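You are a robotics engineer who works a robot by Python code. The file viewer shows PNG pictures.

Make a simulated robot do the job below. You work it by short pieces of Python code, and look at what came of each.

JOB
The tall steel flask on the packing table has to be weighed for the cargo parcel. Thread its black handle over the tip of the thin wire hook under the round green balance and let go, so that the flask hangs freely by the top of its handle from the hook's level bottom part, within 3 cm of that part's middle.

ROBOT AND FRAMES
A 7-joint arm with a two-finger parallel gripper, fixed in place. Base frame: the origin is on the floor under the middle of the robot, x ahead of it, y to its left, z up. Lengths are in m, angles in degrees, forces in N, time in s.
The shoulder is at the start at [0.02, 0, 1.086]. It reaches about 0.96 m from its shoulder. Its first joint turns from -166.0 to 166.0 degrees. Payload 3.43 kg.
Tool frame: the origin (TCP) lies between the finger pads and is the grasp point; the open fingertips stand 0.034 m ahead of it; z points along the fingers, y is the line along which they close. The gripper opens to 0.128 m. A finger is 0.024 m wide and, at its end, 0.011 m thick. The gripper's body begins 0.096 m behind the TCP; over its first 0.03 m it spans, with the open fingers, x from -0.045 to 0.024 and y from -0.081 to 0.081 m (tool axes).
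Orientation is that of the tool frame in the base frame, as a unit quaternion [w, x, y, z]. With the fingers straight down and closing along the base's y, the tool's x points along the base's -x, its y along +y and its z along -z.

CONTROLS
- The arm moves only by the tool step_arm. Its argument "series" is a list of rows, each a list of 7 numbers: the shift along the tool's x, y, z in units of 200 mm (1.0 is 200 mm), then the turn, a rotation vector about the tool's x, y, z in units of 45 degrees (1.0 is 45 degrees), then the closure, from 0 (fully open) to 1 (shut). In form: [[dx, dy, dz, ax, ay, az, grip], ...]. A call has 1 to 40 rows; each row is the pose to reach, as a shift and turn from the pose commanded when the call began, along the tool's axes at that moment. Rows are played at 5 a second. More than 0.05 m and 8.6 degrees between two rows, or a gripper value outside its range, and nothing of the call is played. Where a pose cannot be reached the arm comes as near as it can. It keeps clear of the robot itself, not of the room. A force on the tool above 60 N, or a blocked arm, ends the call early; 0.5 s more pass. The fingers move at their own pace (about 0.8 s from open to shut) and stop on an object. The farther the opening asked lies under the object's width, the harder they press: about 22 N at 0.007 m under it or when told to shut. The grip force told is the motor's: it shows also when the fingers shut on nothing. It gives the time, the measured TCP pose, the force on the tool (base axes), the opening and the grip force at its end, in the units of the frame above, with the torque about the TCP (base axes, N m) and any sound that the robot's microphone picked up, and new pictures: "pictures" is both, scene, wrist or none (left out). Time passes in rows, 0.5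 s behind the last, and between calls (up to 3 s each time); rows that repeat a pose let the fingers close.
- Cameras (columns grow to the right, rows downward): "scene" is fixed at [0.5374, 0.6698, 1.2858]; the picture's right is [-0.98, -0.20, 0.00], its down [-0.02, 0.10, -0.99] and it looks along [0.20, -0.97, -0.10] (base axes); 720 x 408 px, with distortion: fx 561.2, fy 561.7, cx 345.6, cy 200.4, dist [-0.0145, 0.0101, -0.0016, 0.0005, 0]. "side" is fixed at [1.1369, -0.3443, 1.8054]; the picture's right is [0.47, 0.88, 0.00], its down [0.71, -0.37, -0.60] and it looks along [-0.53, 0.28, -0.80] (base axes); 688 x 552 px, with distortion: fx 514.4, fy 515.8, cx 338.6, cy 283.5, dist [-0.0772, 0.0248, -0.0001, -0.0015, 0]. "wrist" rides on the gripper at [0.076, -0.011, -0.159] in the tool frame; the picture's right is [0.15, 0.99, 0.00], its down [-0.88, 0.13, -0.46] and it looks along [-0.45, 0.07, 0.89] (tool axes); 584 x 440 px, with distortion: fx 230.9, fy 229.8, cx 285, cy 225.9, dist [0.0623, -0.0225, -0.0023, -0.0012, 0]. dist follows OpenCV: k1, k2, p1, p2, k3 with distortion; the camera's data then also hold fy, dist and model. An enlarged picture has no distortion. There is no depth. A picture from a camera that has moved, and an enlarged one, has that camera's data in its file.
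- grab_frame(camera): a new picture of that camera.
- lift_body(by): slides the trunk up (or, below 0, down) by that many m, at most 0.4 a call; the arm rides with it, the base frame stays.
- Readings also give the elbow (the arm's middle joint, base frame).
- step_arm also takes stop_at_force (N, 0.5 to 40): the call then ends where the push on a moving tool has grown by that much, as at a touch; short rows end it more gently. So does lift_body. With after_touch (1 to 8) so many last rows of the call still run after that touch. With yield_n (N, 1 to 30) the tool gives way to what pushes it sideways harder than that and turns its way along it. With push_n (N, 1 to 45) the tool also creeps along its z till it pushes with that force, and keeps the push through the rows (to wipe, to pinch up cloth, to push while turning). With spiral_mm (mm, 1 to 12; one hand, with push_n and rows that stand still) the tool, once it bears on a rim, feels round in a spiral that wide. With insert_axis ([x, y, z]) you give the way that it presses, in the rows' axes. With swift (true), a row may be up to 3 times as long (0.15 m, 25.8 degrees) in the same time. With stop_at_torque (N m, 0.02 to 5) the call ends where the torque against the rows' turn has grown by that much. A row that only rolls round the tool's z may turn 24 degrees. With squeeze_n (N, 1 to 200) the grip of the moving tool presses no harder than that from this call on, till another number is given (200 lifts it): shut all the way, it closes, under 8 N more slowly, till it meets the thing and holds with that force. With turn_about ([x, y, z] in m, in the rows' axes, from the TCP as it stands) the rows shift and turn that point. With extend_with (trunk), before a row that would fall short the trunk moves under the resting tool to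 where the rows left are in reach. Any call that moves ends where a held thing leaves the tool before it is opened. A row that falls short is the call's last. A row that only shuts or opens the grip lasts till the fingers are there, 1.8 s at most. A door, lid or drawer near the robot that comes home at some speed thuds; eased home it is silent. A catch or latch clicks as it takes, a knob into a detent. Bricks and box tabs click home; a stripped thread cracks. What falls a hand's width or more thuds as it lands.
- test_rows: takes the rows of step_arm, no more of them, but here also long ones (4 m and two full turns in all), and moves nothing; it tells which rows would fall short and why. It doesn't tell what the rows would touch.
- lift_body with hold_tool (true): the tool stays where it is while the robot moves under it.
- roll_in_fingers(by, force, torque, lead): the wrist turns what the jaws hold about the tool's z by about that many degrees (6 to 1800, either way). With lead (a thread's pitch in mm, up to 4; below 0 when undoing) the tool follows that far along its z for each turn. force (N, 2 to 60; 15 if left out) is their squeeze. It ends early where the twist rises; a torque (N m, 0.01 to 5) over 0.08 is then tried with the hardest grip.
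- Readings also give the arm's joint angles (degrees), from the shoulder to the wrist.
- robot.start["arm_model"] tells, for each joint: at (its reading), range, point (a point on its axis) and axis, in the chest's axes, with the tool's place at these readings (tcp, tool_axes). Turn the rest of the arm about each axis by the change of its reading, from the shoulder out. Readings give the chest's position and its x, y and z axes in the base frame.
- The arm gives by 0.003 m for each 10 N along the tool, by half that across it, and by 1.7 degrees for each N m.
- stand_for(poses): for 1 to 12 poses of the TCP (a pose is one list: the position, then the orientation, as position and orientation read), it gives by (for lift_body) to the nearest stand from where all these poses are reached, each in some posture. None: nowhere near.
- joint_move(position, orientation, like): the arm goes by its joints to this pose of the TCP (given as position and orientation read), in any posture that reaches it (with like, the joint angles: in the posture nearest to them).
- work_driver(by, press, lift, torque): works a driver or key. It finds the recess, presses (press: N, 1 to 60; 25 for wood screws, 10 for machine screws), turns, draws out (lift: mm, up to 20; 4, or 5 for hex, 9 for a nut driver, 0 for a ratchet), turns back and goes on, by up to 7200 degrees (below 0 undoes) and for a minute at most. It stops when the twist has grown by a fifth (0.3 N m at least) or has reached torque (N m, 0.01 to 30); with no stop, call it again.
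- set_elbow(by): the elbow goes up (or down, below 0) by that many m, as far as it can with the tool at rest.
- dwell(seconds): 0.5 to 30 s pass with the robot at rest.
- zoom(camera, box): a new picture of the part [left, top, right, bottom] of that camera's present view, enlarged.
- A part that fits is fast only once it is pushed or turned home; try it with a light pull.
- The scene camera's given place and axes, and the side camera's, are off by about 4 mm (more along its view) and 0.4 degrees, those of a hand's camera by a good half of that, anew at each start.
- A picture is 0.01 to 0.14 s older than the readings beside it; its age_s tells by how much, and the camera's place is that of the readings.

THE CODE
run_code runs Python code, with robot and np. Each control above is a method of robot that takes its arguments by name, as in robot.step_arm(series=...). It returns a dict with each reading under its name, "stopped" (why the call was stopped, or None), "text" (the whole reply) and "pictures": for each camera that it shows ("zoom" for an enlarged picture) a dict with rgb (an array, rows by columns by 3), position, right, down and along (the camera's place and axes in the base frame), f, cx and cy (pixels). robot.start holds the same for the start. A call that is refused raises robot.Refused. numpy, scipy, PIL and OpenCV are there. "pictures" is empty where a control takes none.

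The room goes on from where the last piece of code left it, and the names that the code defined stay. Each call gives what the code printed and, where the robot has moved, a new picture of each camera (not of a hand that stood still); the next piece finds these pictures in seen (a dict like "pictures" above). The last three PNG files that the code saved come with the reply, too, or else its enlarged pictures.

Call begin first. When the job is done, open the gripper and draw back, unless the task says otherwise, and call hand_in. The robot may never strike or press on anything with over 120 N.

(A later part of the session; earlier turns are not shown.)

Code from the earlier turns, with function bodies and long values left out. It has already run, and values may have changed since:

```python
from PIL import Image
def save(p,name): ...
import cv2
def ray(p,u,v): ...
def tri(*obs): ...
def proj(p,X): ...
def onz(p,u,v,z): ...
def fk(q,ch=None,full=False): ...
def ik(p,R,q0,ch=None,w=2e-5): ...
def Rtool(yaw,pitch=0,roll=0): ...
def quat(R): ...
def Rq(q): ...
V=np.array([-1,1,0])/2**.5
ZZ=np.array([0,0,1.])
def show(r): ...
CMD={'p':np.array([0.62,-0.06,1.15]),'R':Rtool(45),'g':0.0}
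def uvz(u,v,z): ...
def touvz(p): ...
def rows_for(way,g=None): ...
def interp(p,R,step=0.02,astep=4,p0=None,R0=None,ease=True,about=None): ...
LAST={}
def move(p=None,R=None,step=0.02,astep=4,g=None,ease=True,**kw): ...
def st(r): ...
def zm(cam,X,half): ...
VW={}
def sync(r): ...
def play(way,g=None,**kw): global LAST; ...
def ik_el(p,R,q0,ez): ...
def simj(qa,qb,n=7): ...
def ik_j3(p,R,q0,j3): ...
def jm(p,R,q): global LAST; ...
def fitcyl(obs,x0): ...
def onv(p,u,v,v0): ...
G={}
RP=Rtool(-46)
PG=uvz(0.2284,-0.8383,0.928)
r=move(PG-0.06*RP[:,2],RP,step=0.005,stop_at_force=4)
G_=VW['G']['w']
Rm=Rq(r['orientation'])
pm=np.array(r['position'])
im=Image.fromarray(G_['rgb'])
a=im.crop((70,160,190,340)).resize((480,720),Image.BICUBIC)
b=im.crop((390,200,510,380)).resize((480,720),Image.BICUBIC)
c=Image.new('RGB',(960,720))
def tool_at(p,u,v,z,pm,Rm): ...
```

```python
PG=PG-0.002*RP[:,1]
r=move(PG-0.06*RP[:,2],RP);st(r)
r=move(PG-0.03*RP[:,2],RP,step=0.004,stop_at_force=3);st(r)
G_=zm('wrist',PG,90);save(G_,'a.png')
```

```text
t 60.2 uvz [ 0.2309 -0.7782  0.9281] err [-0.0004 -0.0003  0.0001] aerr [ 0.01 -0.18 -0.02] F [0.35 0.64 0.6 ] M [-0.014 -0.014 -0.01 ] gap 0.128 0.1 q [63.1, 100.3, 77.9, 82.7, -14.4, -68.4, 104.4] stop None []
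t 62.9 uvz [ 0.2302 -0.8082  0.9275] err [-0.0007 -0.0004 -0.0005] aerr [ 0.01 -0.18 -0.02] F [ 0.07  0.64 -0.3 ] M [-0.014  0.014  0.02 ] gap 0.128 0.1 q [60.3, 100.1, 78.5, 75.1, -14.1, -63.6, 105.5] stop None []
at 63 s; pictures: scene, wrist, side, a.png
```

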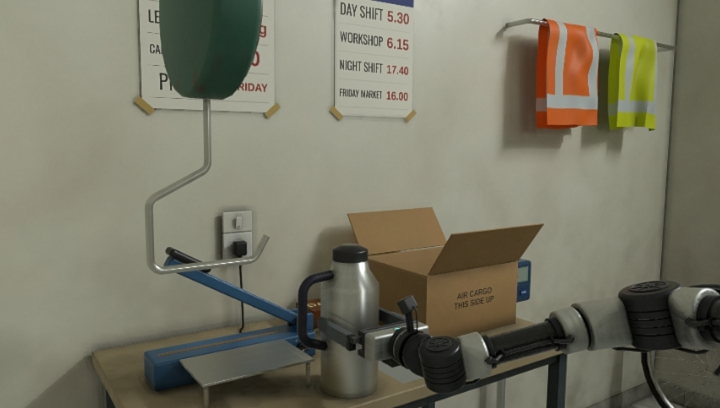

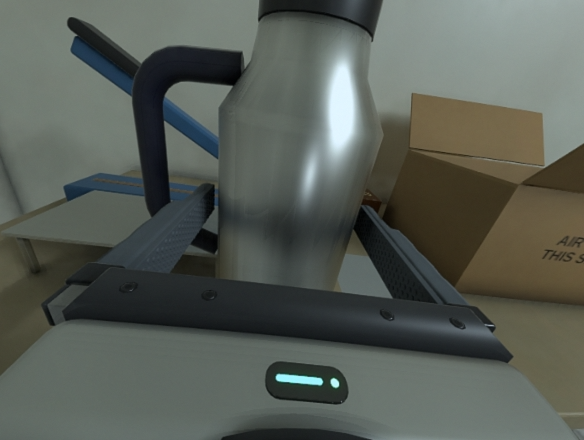

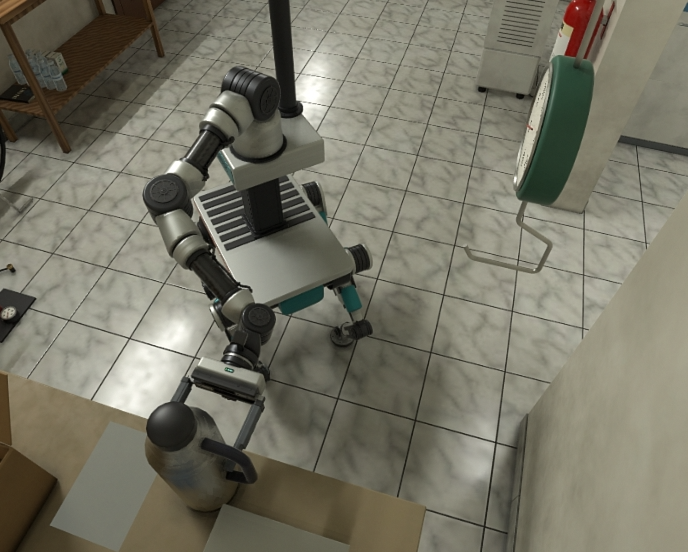

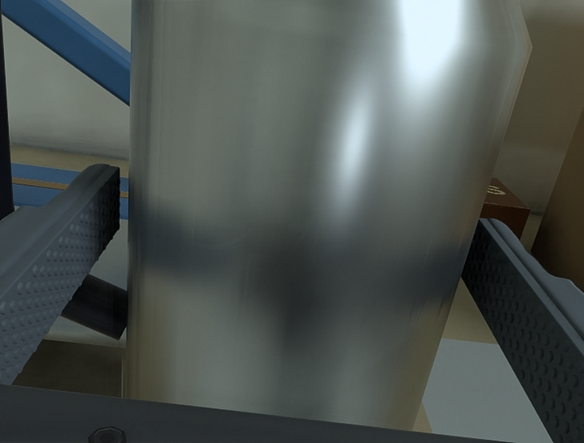

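```python
r=move(PG,RP,step=0.004,stop_at_force=3);st(r)
def grip(gs,**kw):
    global LAST
    r=robot.step_arm(series=[[0,0,0,0,0,0,float(g)] for g in gs],**kw);CMD['g']=gs[-1];LAST=r;return r
r=robot.dwell(seconds=1.5);F0=np.array(r['wrist_force']);M0=np.array(r['moment']);st(r)
r=grip([0.03,0.06,0.08,0.10,0.12,0.15,0.2,0.3,1,1,1]);st(r)
r=robot.dwell(seconds=1.5);st(r)
```

```text
t 65.6 uvz [ 0.2304 -0.8386  0.9277] err [ 0.0002 -0.0002 -0.0003] aerr [-0.02 -0.26 -0.06] F [ 0.14  0.28 -0.5 ] M [0.028 0.    0.   ] gap 0.128 0.1 q [57.0, 99.9, 78.9, 66.3, -14.0, -58.1, 106.9] stop None []
t 67.1 uvz [ 0.2302 -0.8388  0.9277] err [ 0.0002 -0.0005 -0.0003] aerr [ 0.01 -0.18 -0.02] F [ 0.64  0.21 -0.1 ] M [-0.021  0.035  0.   ] gap 0.128 0.1 q [57.0, 99.9, 78.9, 66.2, -14.0, -58.1, 106.9] stop None []
t 69.4 uvz [ 0.23   -0.8388  0.9277] err [ 0.0001 -0.0006 -0.0003] aerr [-0.02 -0.26 -0.21] F [0.49 0.07 0.1 ] M [0.028 0.    0.03 ] gap 0.1193 21.9 q [57.0, 99.9, 78.9, 66.2, -14.0, -58.1, 106.9] stop None []
t 70.9 uvz [ 0.23   -0.8388  0.9277] err [ 0.0001 -0.0006 -0.0003] aerr [-0.02 -0.26 -0.21] F [-0.07  0.21 -0.1 ] M [ 0.014 -0.014  0.01 ] gap 0.1193 22.3 q [57.0, 99.9, 78.9, 66.2, -14.0, -58.1, 106.9] stop None []
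at 71 s; pictures: scene, wrist, side
```

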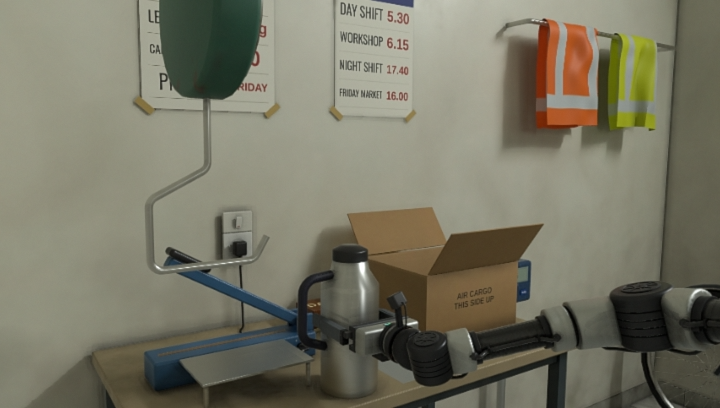

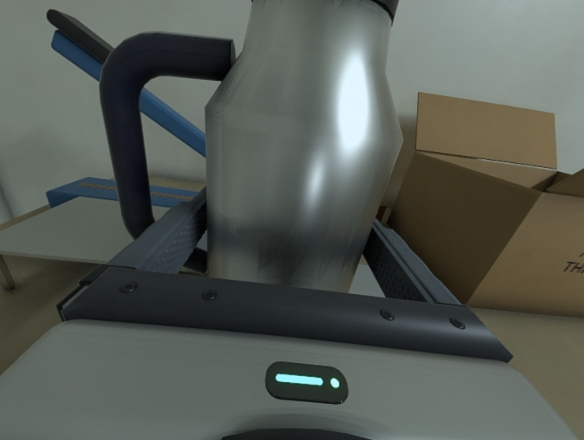

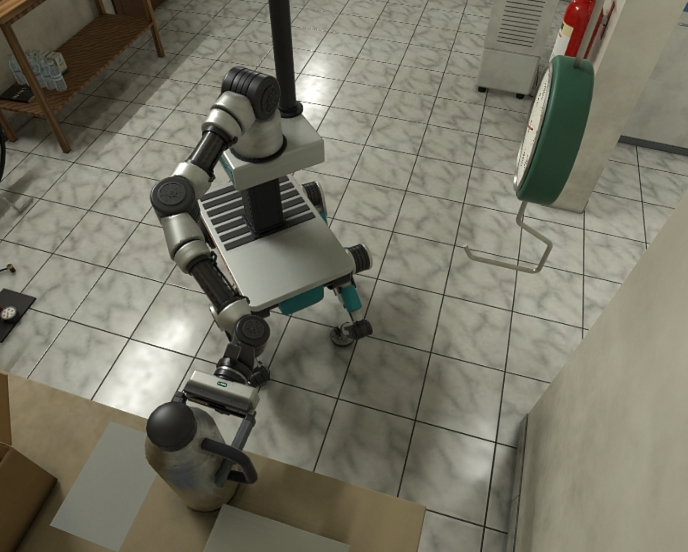

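```python
W_grasp=seen['wrist']
r=move(PG+0.015*ZZ,RP,step=0.003);st(r)
r=robot.dwell(seconds=4);st(r);print(r['text'])
W1=robot.grab_frame(camera='wrist')['pictures']['wrist']
save(zm('scene',PG,100),'a.png')
```

```text
t 73.1 uvz [ 0.2292 -0.8398  0.9413] err [ 0.0002 -0.0018 -0.0017] aerr [-0.04  0.11 -0.21] F [ 0.07 -0.49 -6.6 ] M [ 0.035  0.092 -0.01 ] gap 0.1193 21.8 q [57.3, 98.5, 79.4, 67.3, -12.1, -58.3, 105.2] stop None []
t 77.1 uvz [ 0.2295 -0.8397  0.9413] err [ 0.0003 -0.0016 -0.0017] aerr [-0.04  0.11 -0.06] F [ 0.07 -0.35 -4.7 ] M [0.021 0.078 0.02 ] gap 0.1193 22.0 q [57.3, 98.5, 79.4, 67.2, -12.1, -58.2, 105.2] stop None []
clock: 77.1
position: [0.756, -0.4315, 0.9413]
orientation: [0.277, 0.651, -0.276, 0.65]
wrist_force: [0.3, -0.2, -4.7]
mean force: [-0.05, 0.04, -6.24]
moment: [-0.04, 0.07, 0.02]
finger_gap: 0.1193
gripper_force: 22.0
joint angles: [57.3, 98.5, 79.4, 67.2, -12.1, -58.2, 105.2]
elbow: [0.2423, -0.2804, 1.0237]
trunk travel left (down, up): [-0.15, 0.174]
chest position: [0.0003, 0.0, 1.0845]
chest axes: [[1.0, 0.0, -0.0005], [0.0, 1.0, 0.0003], [0.0005, -0.0003, 1.0]]
at 77 s; pictures: scene, wrist, side, a.png
```

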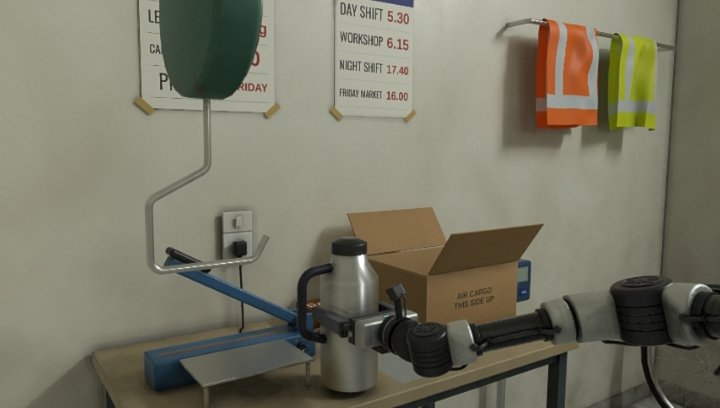

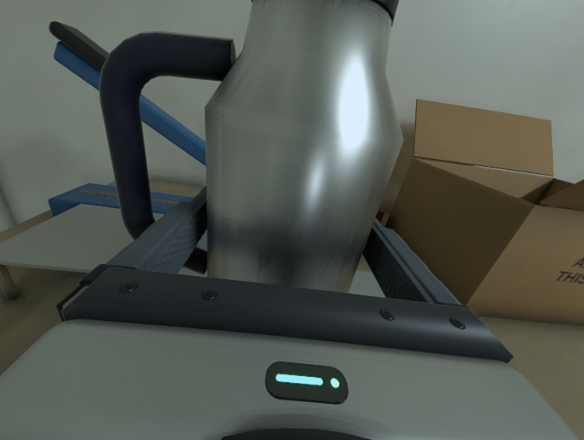

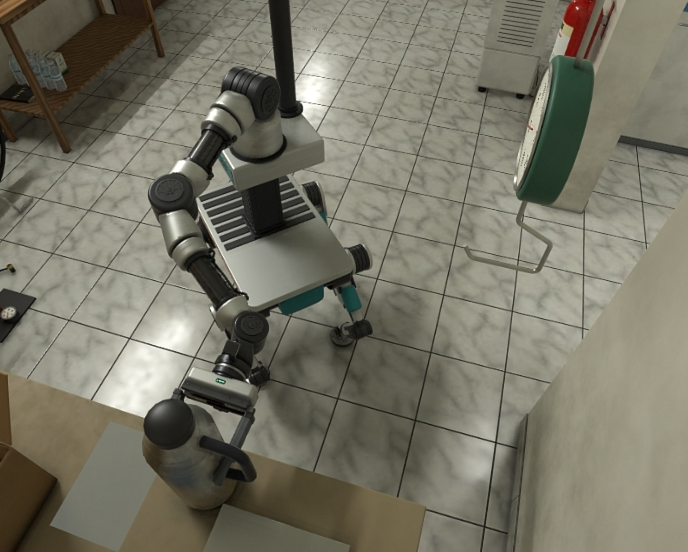

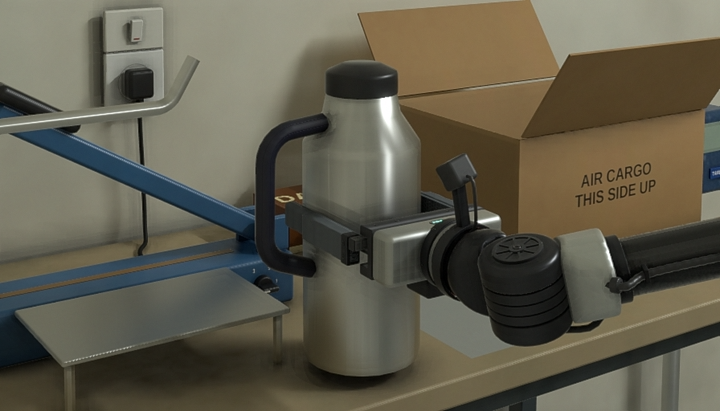

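```python
def meas(n=25):
    Fs=[];Ms=[]
    for i in range(n):
        r=robot.dwell(seconds=0.5);Fs.append(r.get('mean force',r['wrist_force']));Ms.append(r['moment'])
    return np.mean(Fs,0),np.mean(Ms,0),r
r=move(PG+0.13*ZZ-0.02*RP[:,2],RP,step=0.012);st(r)
MM=[]
for roll in (0,35,0):
    R=Rtool(-46,0,roll);r=move(None,R,astep=3);st(r)
    Fm,Mm,r=meas();MM.append((R,Fm,Mm));print(roll,R.T@Fm,R.T@Mm)
    if roll: save(robot.grab_frame(camera='wrist')['pictures']['wrist'],'a.png');save(zm('scene',CMD['p'],110),'b.png')
def skew(a):return np.array([[0,-a[2],a[1]],[a[2],0,-a[0]],[-a[1],a[0],0]])
A_=np.vstack([-skew(R.T@np.array([0,0,-6.24])) for R,F_m,M_ in MM]);b_=np.hstack([R.T@M_ for R,F_m,M_ in MM])
com=np.linalg.lstsq(A_,b_,rcond=None)[0];print('com tool',com,A_@com-b_)
```

```text
t 81.0 uvz [ 0.2298 -0.8177  1.058 ] err [-0.0011 -0.0002  0.    ] aerr [-0.04  0.11 -0.21] F [-0.42 -0.   -6.6 ] M [ 0.035  0.092 -0.01 ] gap 0.1193 21.7 q [61.6, 88.1, 84.7, 78.4, 0.5, -62.8, 95.3] stop None []
t 81.5 uvz [ 0.2298 -0.8177  1.0579] err [-0.0011 -0.0002 -0.0001] aerr [-0.04  0.11 -0.21] F [ 0.14 -0.28 -6.3 ] M [-0.007  0.12   0.06 ] gap 0.1193 21.8 q [61.6, 88.1, 84.7, 78.4, 0.5, -62.8, 95.3] stop None []
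0 [-6.2836 -0.0572  0.0352] [-0.0068 -0.007  -0.0844]
t 98.2 uvz [ 0.2304 -0.8178  1.0582] err [-0.0006  0.0002  0.0002] aerr [ 0.1   0.08 -0.06] F [-0.21 -0.21 -5.9 ] M [-0.007  0.078  0.02 ] gap 0.1193 22.1 q [61.5, 97.0, 96.0, 78.3, -5.8, -62.3, 120.1] stop None []
35 [-5.0833  3.6305 -0.014 ] [-0.0025 -0.0147 -0.0893]
t 114.8 uvz [ 0.2302 -0.8186  1.0576] err [-0.0002 -0.0006 -0.0004] aerr [ 0.16 -0.24 -0.02] F [ 0.42  0.42 -5.6 ] M [0.021 0.12  0.   ] gap 0.1193 22.0 q [61.6, 87.6, 84.2, 78.4, 0.7, -62.7, 96.1] stop None []
0 [-6.33   -0.006  -0.0281] [ 0.0012 -0.0097 -0.0768]
com tool [-0.0065 -0.0129  0.0016] [ 0.0068 -0.003   0.0038 -0.0033  0.0064  0.     -0.0012 -0.0004 -0.0038]
at 128 s; pictures: scene, wrist, side, a.png, b.png
```

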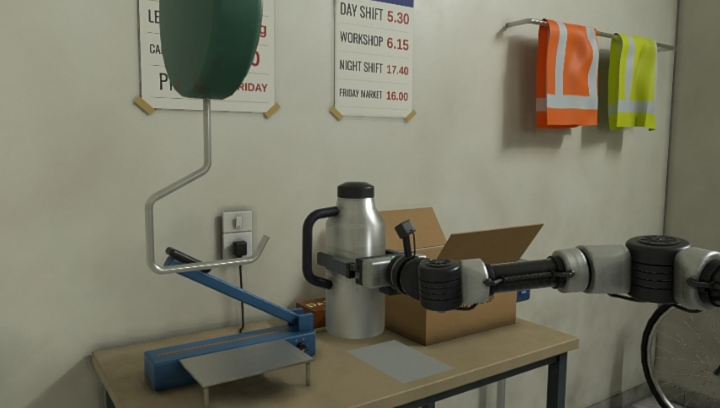

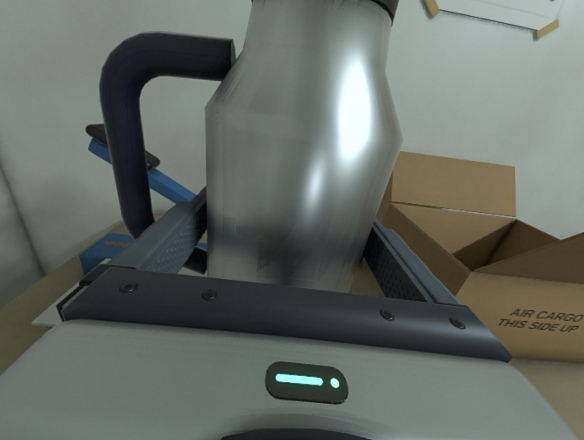

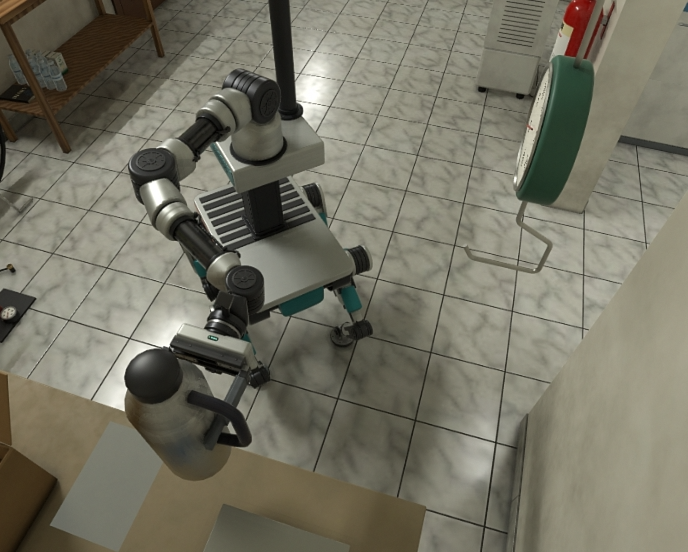

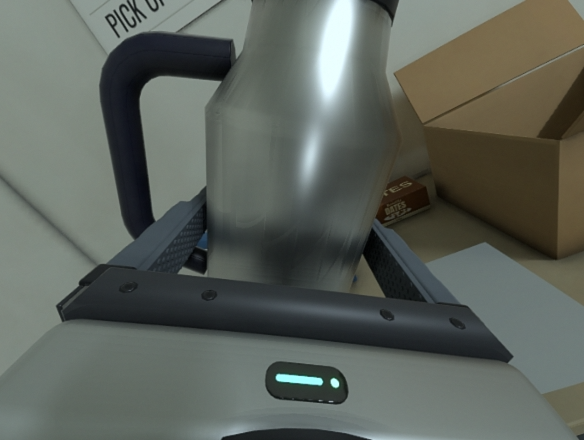

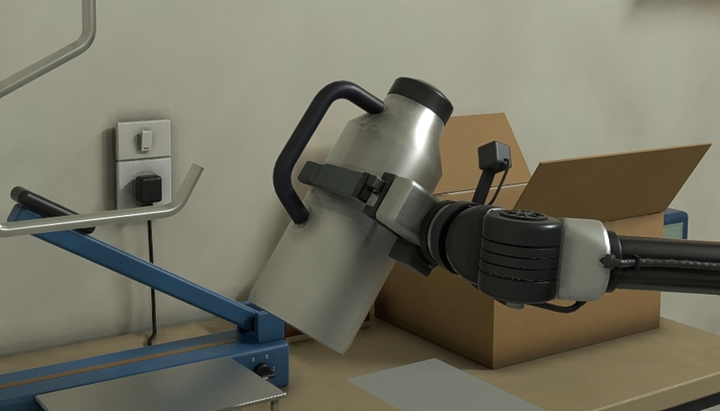

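```python
r=move(uvz(0.23,-0.66,1.11),Rtool(-45),step=0.015);st(r)
way=interp(uvz(0.46,-0.545,1.11),Rtool(45),step=0.02,astep=3.5)
t=robot.test_rows(series=rows_for(way));print(len(way),t['text'])
if 'every row' in t['text']:
    r=play(way);st(r)
HW=robot.zoom(camera='wrist',box=[60,10,300,190])['pictures']['zoom'];save(HW,'a.png');rH=r
```

```text
t 131.3 uvz [ 0.23   -0.6592  1.1094] err [-0.0006  0.0006 -0.0006] aerr [-0.12  0.14 -0.05] F [ 0.64 -0.49 -6.1 ] M [ 0.028  0.085 -0.01 ] gap 0.1193 22.1 q [72.3, 81.6, 90.0, 113.3, 7.5, -85.7, 93.1] stop None []
39 every row is in reach
t 139.5 uvz [ 0.46   -0.5454  1.109 ] err [ 0.0003 -0.0003 -0.001 ] aerr [ 0.24 -0.16 -0.1 ] F [ 0.    0.99 -7.3 ] M [-0.085  0.028  0.   ] gap 0.1193 22.2 q [67.6, 84.8, 89.7, 86.7, 5.7, 25.8, 89.5] stop None []
at 139 s; pictures: scene, wrist, side, a.png
```

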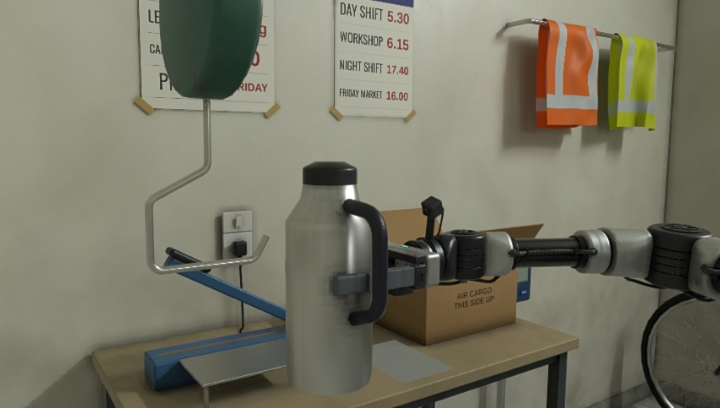

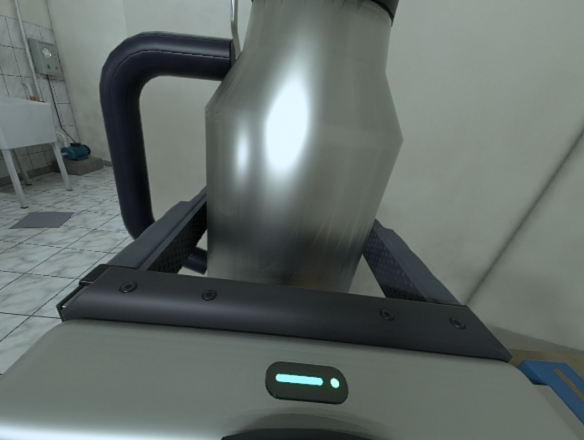

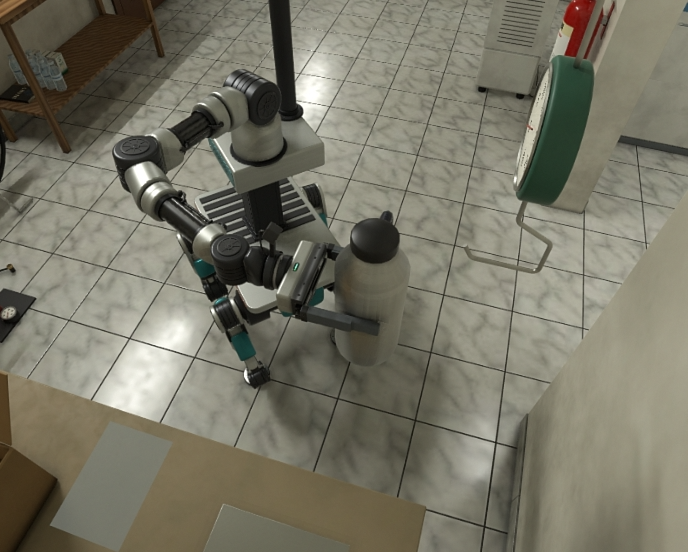

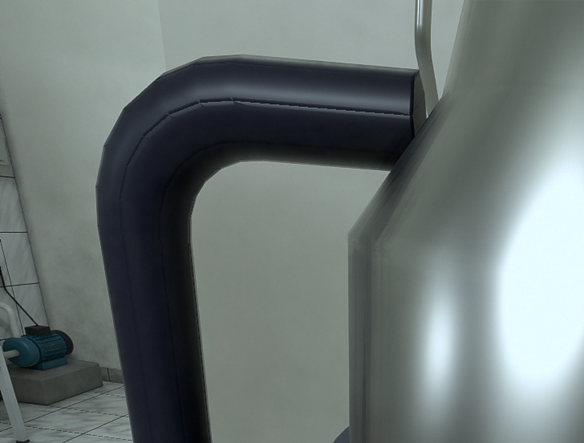

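```python
ms=[]
for k in 'ABCDEFG':
    p=VW[k]['w'];rr=VW[k]['r'];Rm=Rq(rr['orientation']);pm=np.array(rr['position'])
    ms.append([Rm.T@(p['position']-pm),Rm.T@p['right'],Rm.T@p['down'],Rm.T@p['along']])
ms=np.array(ms);print(ms.mean(0),ms.std(0))
MT=ms.mean(0)
def tcam(p):
    q=dict(p);q['position']=MT[0];q['right'],q['down'],q['along']=MT[1:];return q
def tz(p,u,v,z=0.0):
    o,d=ray(tcam(p),u,v);return o+d*(z-o[2])/d[2]
print('finger corners',[tz(G['L'],328,135,0.034),tz(G['L'],326,283,0.034),tz(G['R'],302,133,0.034),tz(G['R'],255,268,0.034)])
for px in [(390,170),(300,164),(242,161),(222,168),(205,182),(195,198),(191,222),(200,330),(211,440),(349,234),(349,400),(370,202),(98,200),(128,440)]:
    print(px,tz(HW,*px,0.001))
```

```text
[[ 0.0771 -0.0113 -0.1591]
 [ 0.1466  0.9892  0.0004]
 [-0.8805  0.1307 -0.4556]
 [-0.4508  0.0664  0.8902]] [[0.0009 0.0006 0.0008]
 [0.0006 0.0001 0.0015]
 [0.0012 0.0008 0.0022]
 [0.0021 0.0014 0.0011]]
finger corners [array([ 0.0099, -0.0621,  0.034 ]), array([-0.0135, -0.0622,  0.034 ]), array([0.0098, 0.067 , 0.034 ]), array([-0.0134,  0.0664,  0.034 ])]
(390, 170) [ 0.0839 -0.0494  0.001 ]
(300, 164) [ 0.082  -0.0702  0.001 ]
(242, 161) [ 0.0806 -0.0835  0.001 ]
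(222, 168) [ 0.0785 -0.0883  0.001 ]
(205, 182) [ 0.075  -0.0926  0.001 ]
(195, 198) [ 0.0713 -0.0953  0.001 ]
(191, 222) [ 0.0659 -0.0969  0.001 ]
(200, 330) [ 0.0403 -0.0978  0.001 ]
(211, 440) [ 0.0098 -0.0983  0.001 ]
(349, 234) [ 0.0689 -0.0589  0.001 ]
(349, 400) [ 0.0273 -0.0592  0.001 ]
(370, 202) [ 0.0765 -0.0539  0.001 ]
(98, 200) [ 0.0674 -0.1184  0.001 ]
(128, 440) [ 0.0063 -0.1218  0.001 ]
at 139 s; pictures: none, as the robot has not moved
```

```python
RH=Rtool(45)
r=move(uvz(0.50,-0.5405,1.1255),RH,step=0.01);st(r)
r=move(uvz(0.56,-0.5405,1.1255),RH,step=0.005,stop_at_force=3);st(r)
w=robot.zoom(camera='wrist',box=[60,10,300,190])['pictures']['zoom'];save(w,'a.png')
save(robot.zoom(camera='scene',box=[120,120,420,330])['pictures']['zoom'],'b.png')
```

```text
t 141.2 uvz [ 0.4995 -0.5405  1.1252] err [-0.0003 -0.0004 -0.0003] aerr [ 0.11 -0.04 -0.03] F [ 0.21  0.49 -7.1 ] M [-0.113  0.042  0.   ] gap 0.1193 21.8 q [62.2, 82.8, 89.5, 83.4, 6.8, 23.7, 90.5] stop None []
t 145.3 uvz [ 0.5613 -0.5407  1.1249] err [ 0.001   0.0008 -0.0006] aerr [ 0.03 -0.07 -0.1 ] F [ 0.28  0.57 -6.2 ] M [-0.071  0.     0.   ] gap 0.1193 22.0 q [53.0, 82.6, 88.2, 75.5, 7.6, 22.5, 90.0] stop None []
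at 145 s; pictures: scene, wrist, side, a.png, b.png
```

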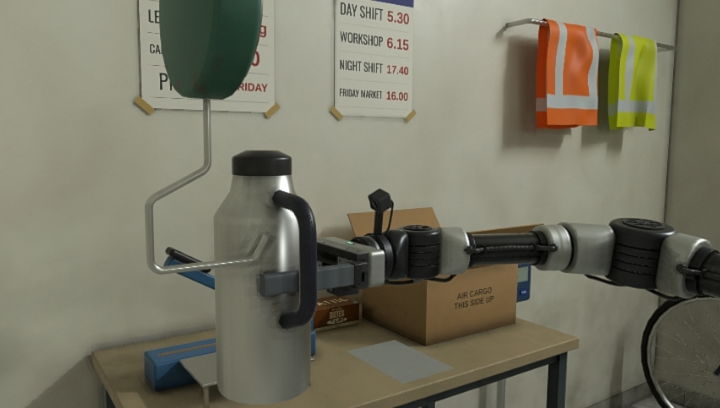

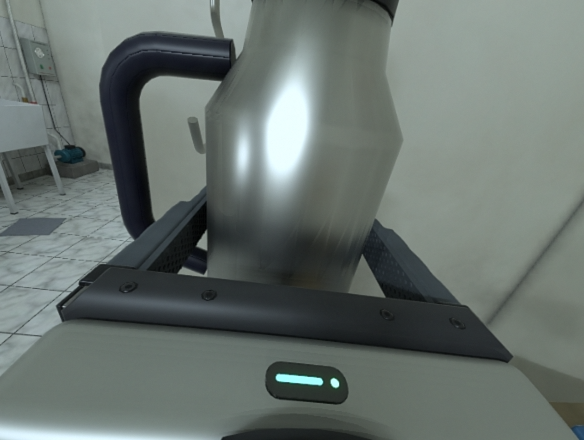

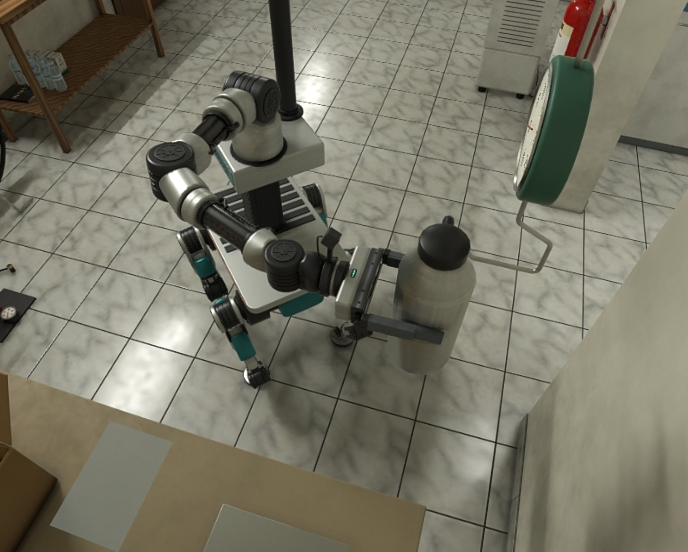

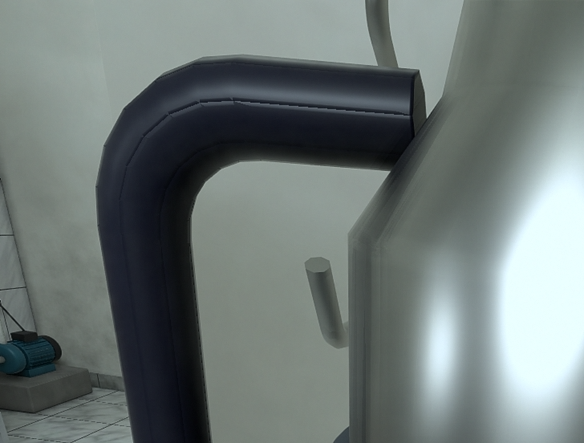

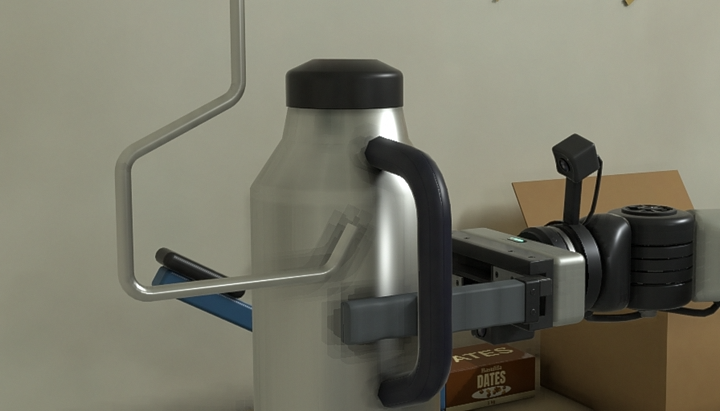

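```python
tip=tz(w,318,265,0.035);c1=tz(w,335,340,0.051);print(tip,c1)
assert abs(tip[1]+0.079)<0.006 and 0.045<tip[0]<0.068
r=move(uvz(0.615,-0.5405,1.1255),RH,step=0.005,stop_at_force=3);st(r)
w=robot.zoom(camera='wrist',box=[60,10,300,190])['pictures']['zoom'];save(w,'a.png')
save(robot.zoom(camera='scene',box=[120,120,420,330])['pictures']['zoom'],'b.png')
```

```text
[ 0.0572 -0.0784  0.035 ] [ 0.0323 -0.0788  0.051 ]
t 149.0 uvz [ 0.6153 -0.5404  1.1256] err [0.0001 0.0003 0.0001] aerr [ 0.11 -0.04 -0.03] F [-0.28  0.14 -7.3 ] M [-0.092  0.007  0.01 ] gap 0.1193 21.8 q [44.2, 83.3, 88.1, 66.4, 5.1, 22.8, 92.0] stop None []
at 149 s; pictures: scene, wrist, side, a.png, b.png
```

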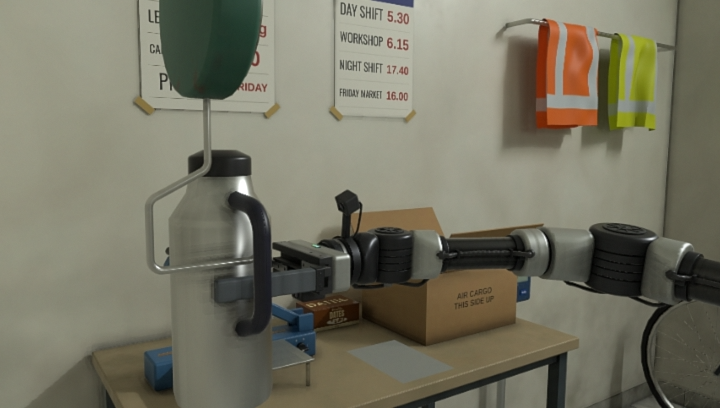

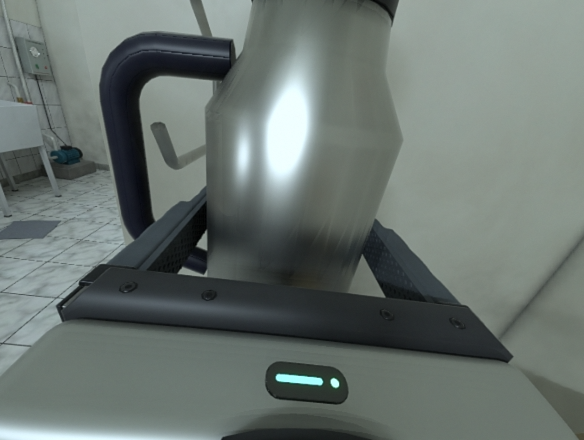

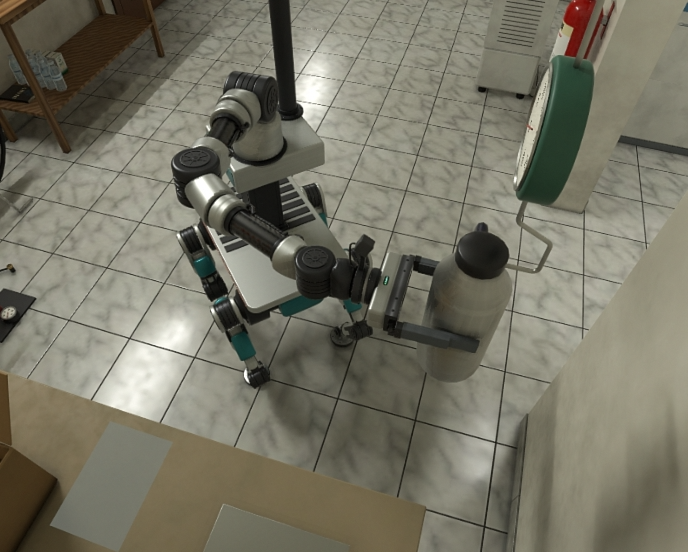

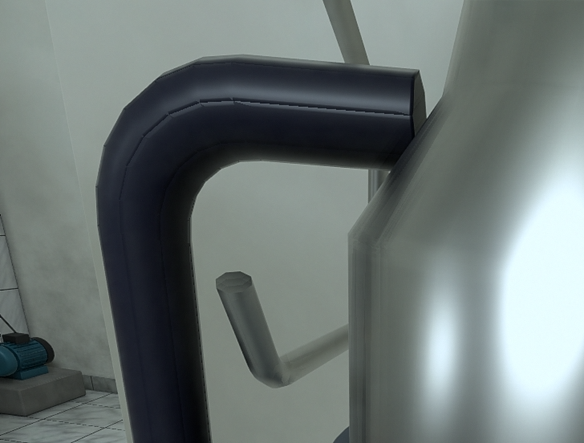

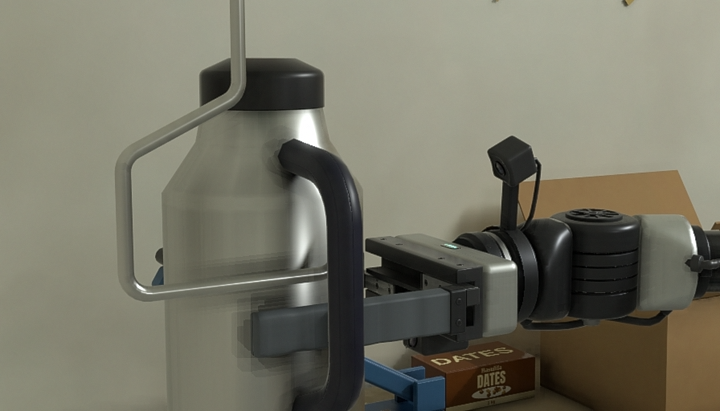

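```python
r=move(uvz(0.664,-0.5405,1.1255),RH,step=0.005,stop_at_force=3);st(r)
WIRE=uvz(0.664,-0.4600,1.1595)
def pose_for(wt,roll,wire=None):
    wire=WIRE if wire is None else wire
    R=Rtool(45,0,roll);return wire-R@np.array([wt[0],wt[1],0]),R
wt=(0.066,-0.084)
p,R=pose_for(wt,0);r=move(p,R,step=0.004,stop_at_force=3);st(r)
w=robot.zoom(camera='wrist',box=[20,10,300,220])['pictures']['zoom'];save(w,'a.png')
save(robot.zoom(camera='scene',box=[90,120,390,330])['pictures']['zoom'],'b.png')
way=[pose_for(wt,a) for a in np.linspace(0,44.5,31)[1:]]
print(robot.test_rows(series=rows_for(way))['text'])
```

```text
t 152.5 uvz [ 0.6647 -0.5416  1.1261] err [ 0.0013 -0.0003  0.0006] aerr [ 0.11 -0.04 -0.03] F [ 0.28  0.42 -7.  ] M [-0.071  0.028 -0.01 ] gap 0.1193 22.1 q [35.1, 83.4, 86.6, 55.5, 5.7, 24.7, 91.9] stop None []
t 155.5 uvz [ 0.6655 -0.545   1.0952] err [0.0017 0.0003 0.0017] aerr [ 0.11 -0.04 -0.03] F [-0.78 -0.07 -6.6 ] M [-0.071  0.014 -0.01 ] gap 0.1193 22.0 q [35.0, 86.7, 87.1, 54.9, 5.7, 25.2, 88.6] stop None []
every row is in reach
at 155 s; pictures: scene, wrist, side, a.png, b.png
```

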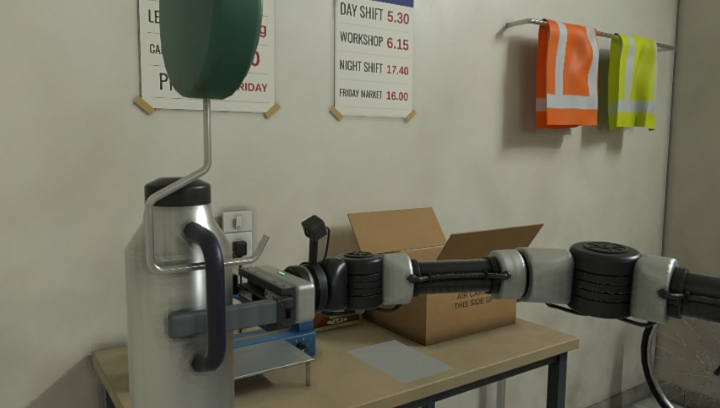

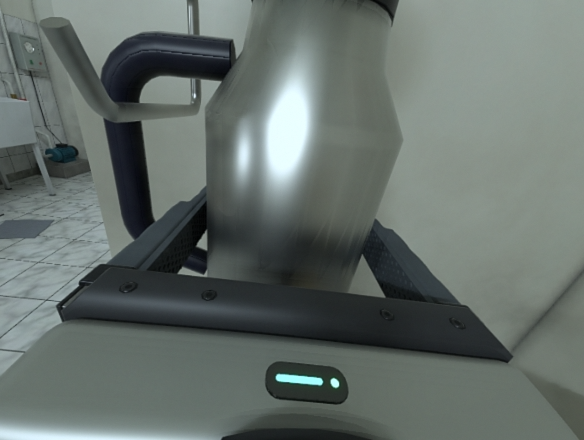

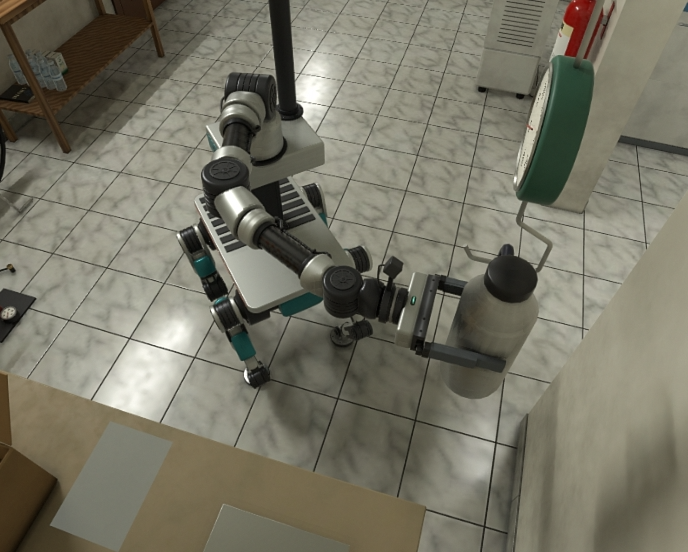

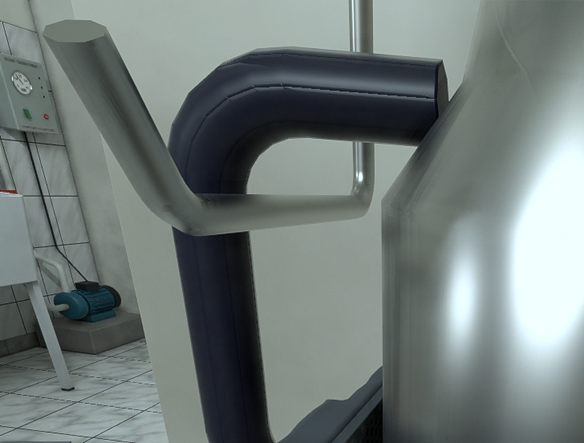

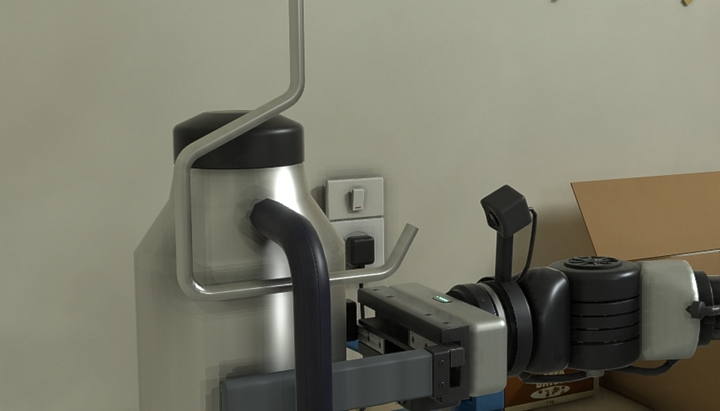

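```python
r=play(way,stop_at_force=5);st(r)
w=robot.zoom(camera='wrist',box=[20,10,300,220])['pictures']['zoom'];save(w,'a.png')
save(robot.zoom(camera='scene',box=[60,170,400,408])['pictures']['zoom'],'b.png')
Fb,Mb,r=meas(12);print(touvz(Fb),touvz(Mb))
```

```text
t 161.9 uvz [ 0.6651 -0.4757  1.0537] err [ 0.0023 -0.0007  0.0002] aerr [-0.14 -0.15 -0.22] F [-0.07 -0.49 -6.3 ] M [-0.099 -0.014 -0.01 ] gap 0.1193 22.0 q [40.6, 89.0, 85.1, 74.5, 24.6, 12.0, 111.5] stop None []
[-0.0289 -0.0654 -6.2917] [-0.1002  0.0177 -0.0008]
at 168 s; pictures: scene, wrist, side, a.png, b.png
```

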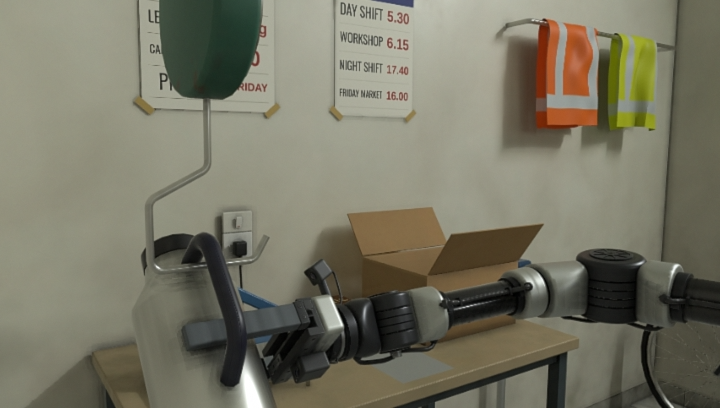

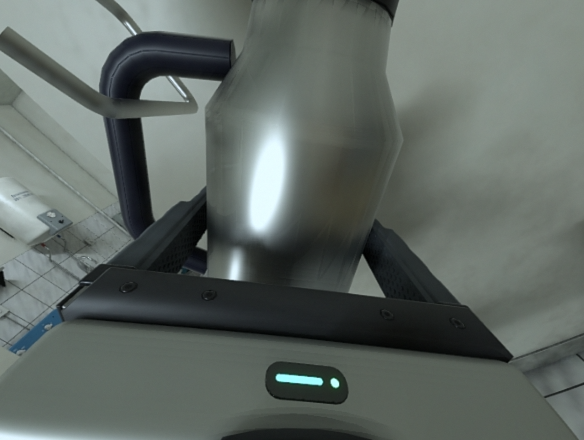

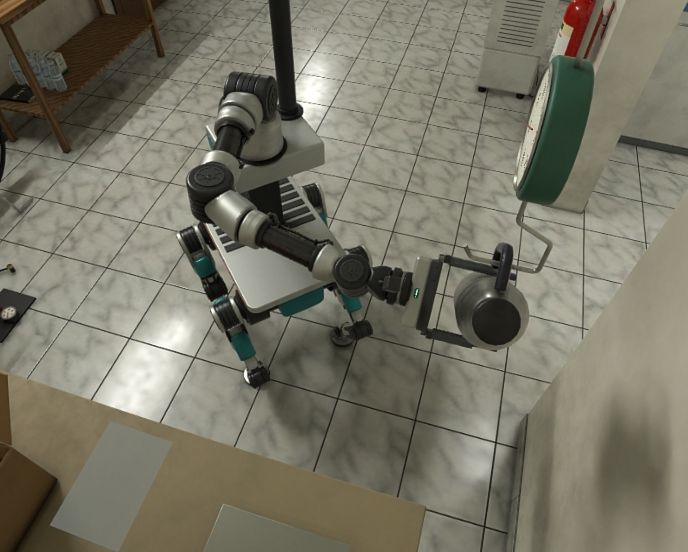

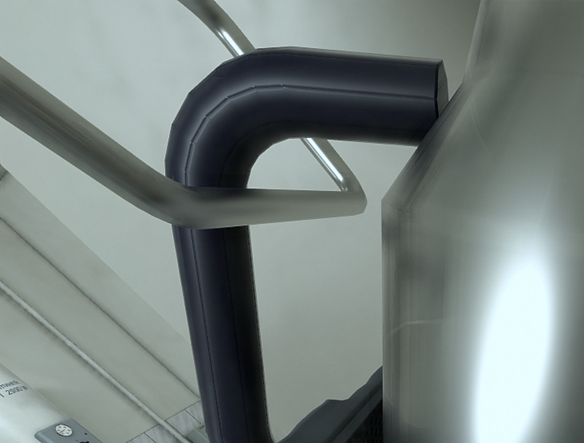

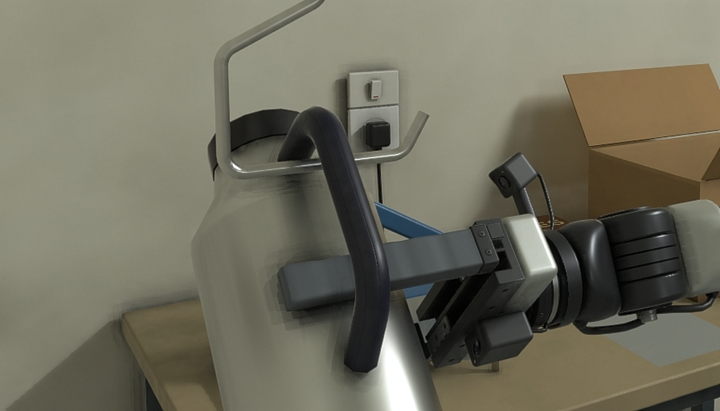

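```python
P0=CMD['p'].copy()
r=move(P0-0.006*ZZ,step=0.002,stop_at_force=3);st(r)
for i in range(14):
    r=move(CMD['p']-0.001*ZZ,ease=False)
    r=robot.dwell(seconds=1.5);Fm=np.array(r['mean force'])
    print(round(P0[2]-CMD['p'][2],4),touvz(r['position']),touvz(Fm).round(2),touvz(r['moment']).round(3))
    if Fm[2]>-1.5 or np.hypot(Fm[0],Fm[1])>3:break
w=robot.zoom(camera='wrist',box=[20,10,300,220])['pictures']['zoom'];save(w,'a.png')
save(robot.zoom(camera='scene',box=[60,170,400,408])['pictures']['zoom'],'b.png')
```

```text
t 169.5 uvz [ 0.6655 -0.4749  1.0472] err [ 0.002   0.0002 -0.0003] aerr [ 0.03 -0.26 -0.02] F [-0.28  0.14 -6.8 ] M [-0.071  0.014  0.03 ] gap 0.1193 22.1 q [40.6, 89.7, 85.1, 74.5, 24.5, 12.1, 110.9] stop None []
0.007 [ 0.6642 -0.4737  1.0467] [ 0.01  0.11 -6.52] [-0.12   0.021 -0.02 ]
0.008 [ 0.6645 -0.4726  1.046 ] [ 0.01  0.18 -6.54] [-0.113 -0.028  0.   ]
0.009 [ 0.6643 -0.4738  1.0452] [ 0.11  0.06 -6.42] [-0.12   0.007 -0.01 ]
0.01 [ 0.6642 -0.4737  1.0452] [-0.08 -0.01 -6.27] [-0.099  0.014 -0.04 ]
0.011 [ 0.6639 -0.4737  1.0426] [ 0.33  1.28 -2.08] [-0.233  0.064 -0.03 ]
0.012 [ 0.6645 -0.4733  1.0416] [ 0.35  1.23 -0.78] [-0.156  0.042  0.   ]
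at 182 s; pictures: scene, wrist, side, a.png, b.png
```

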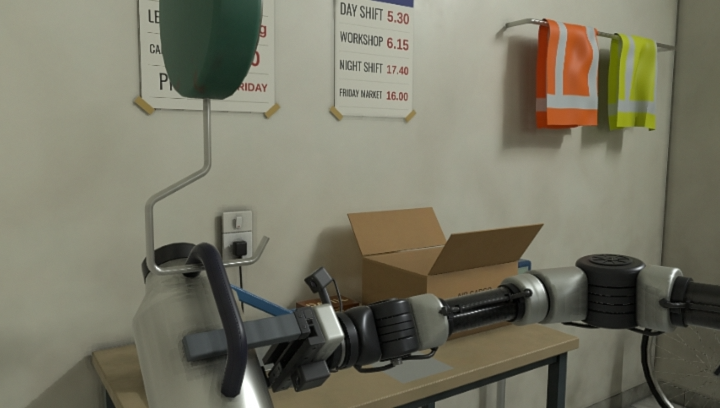

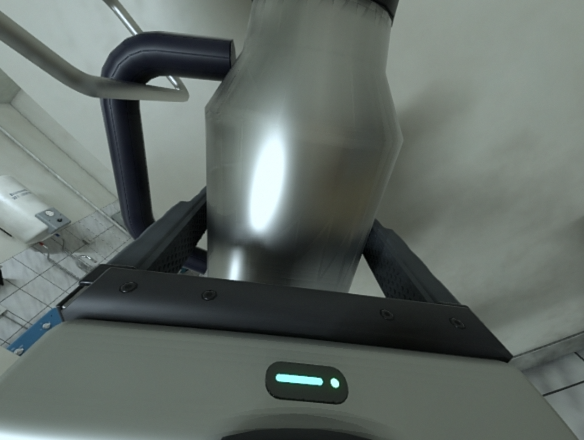

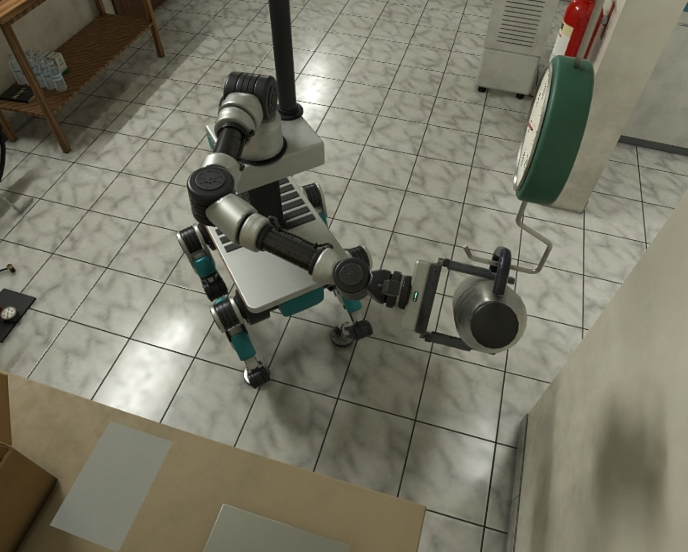

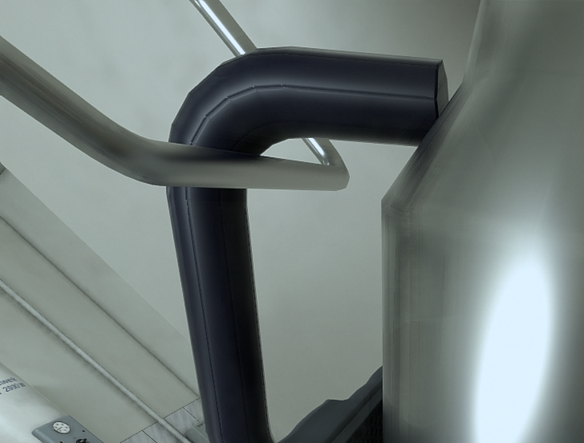

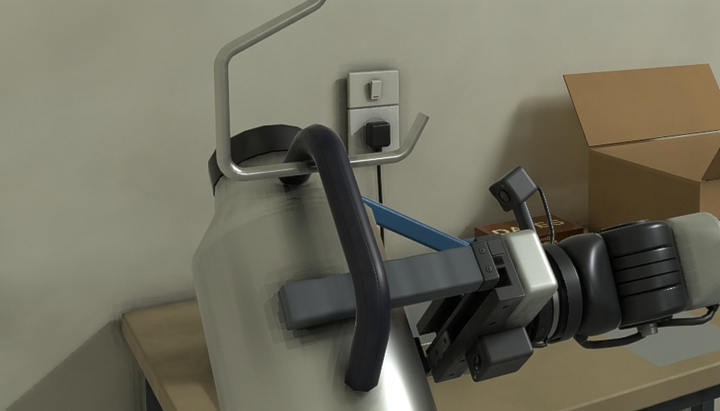

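```python
for i in range(4):
    r=move(CMD['p']+0.0007*V-0.0002*ZZ,ease=False)
    Fm,Mm,r=meas(5);print(touvz(CMD['p']),touvz(Fm).round(2),touvz(Mm).round(3))
    if Fm@V<0.45:break
```

```text
[ 0.664  -0.473   1.0413] [1.2  0.02 0.08] [ 0.003  0.141 -0.018]
at 185 s; pictures: scene, wrist, side
```

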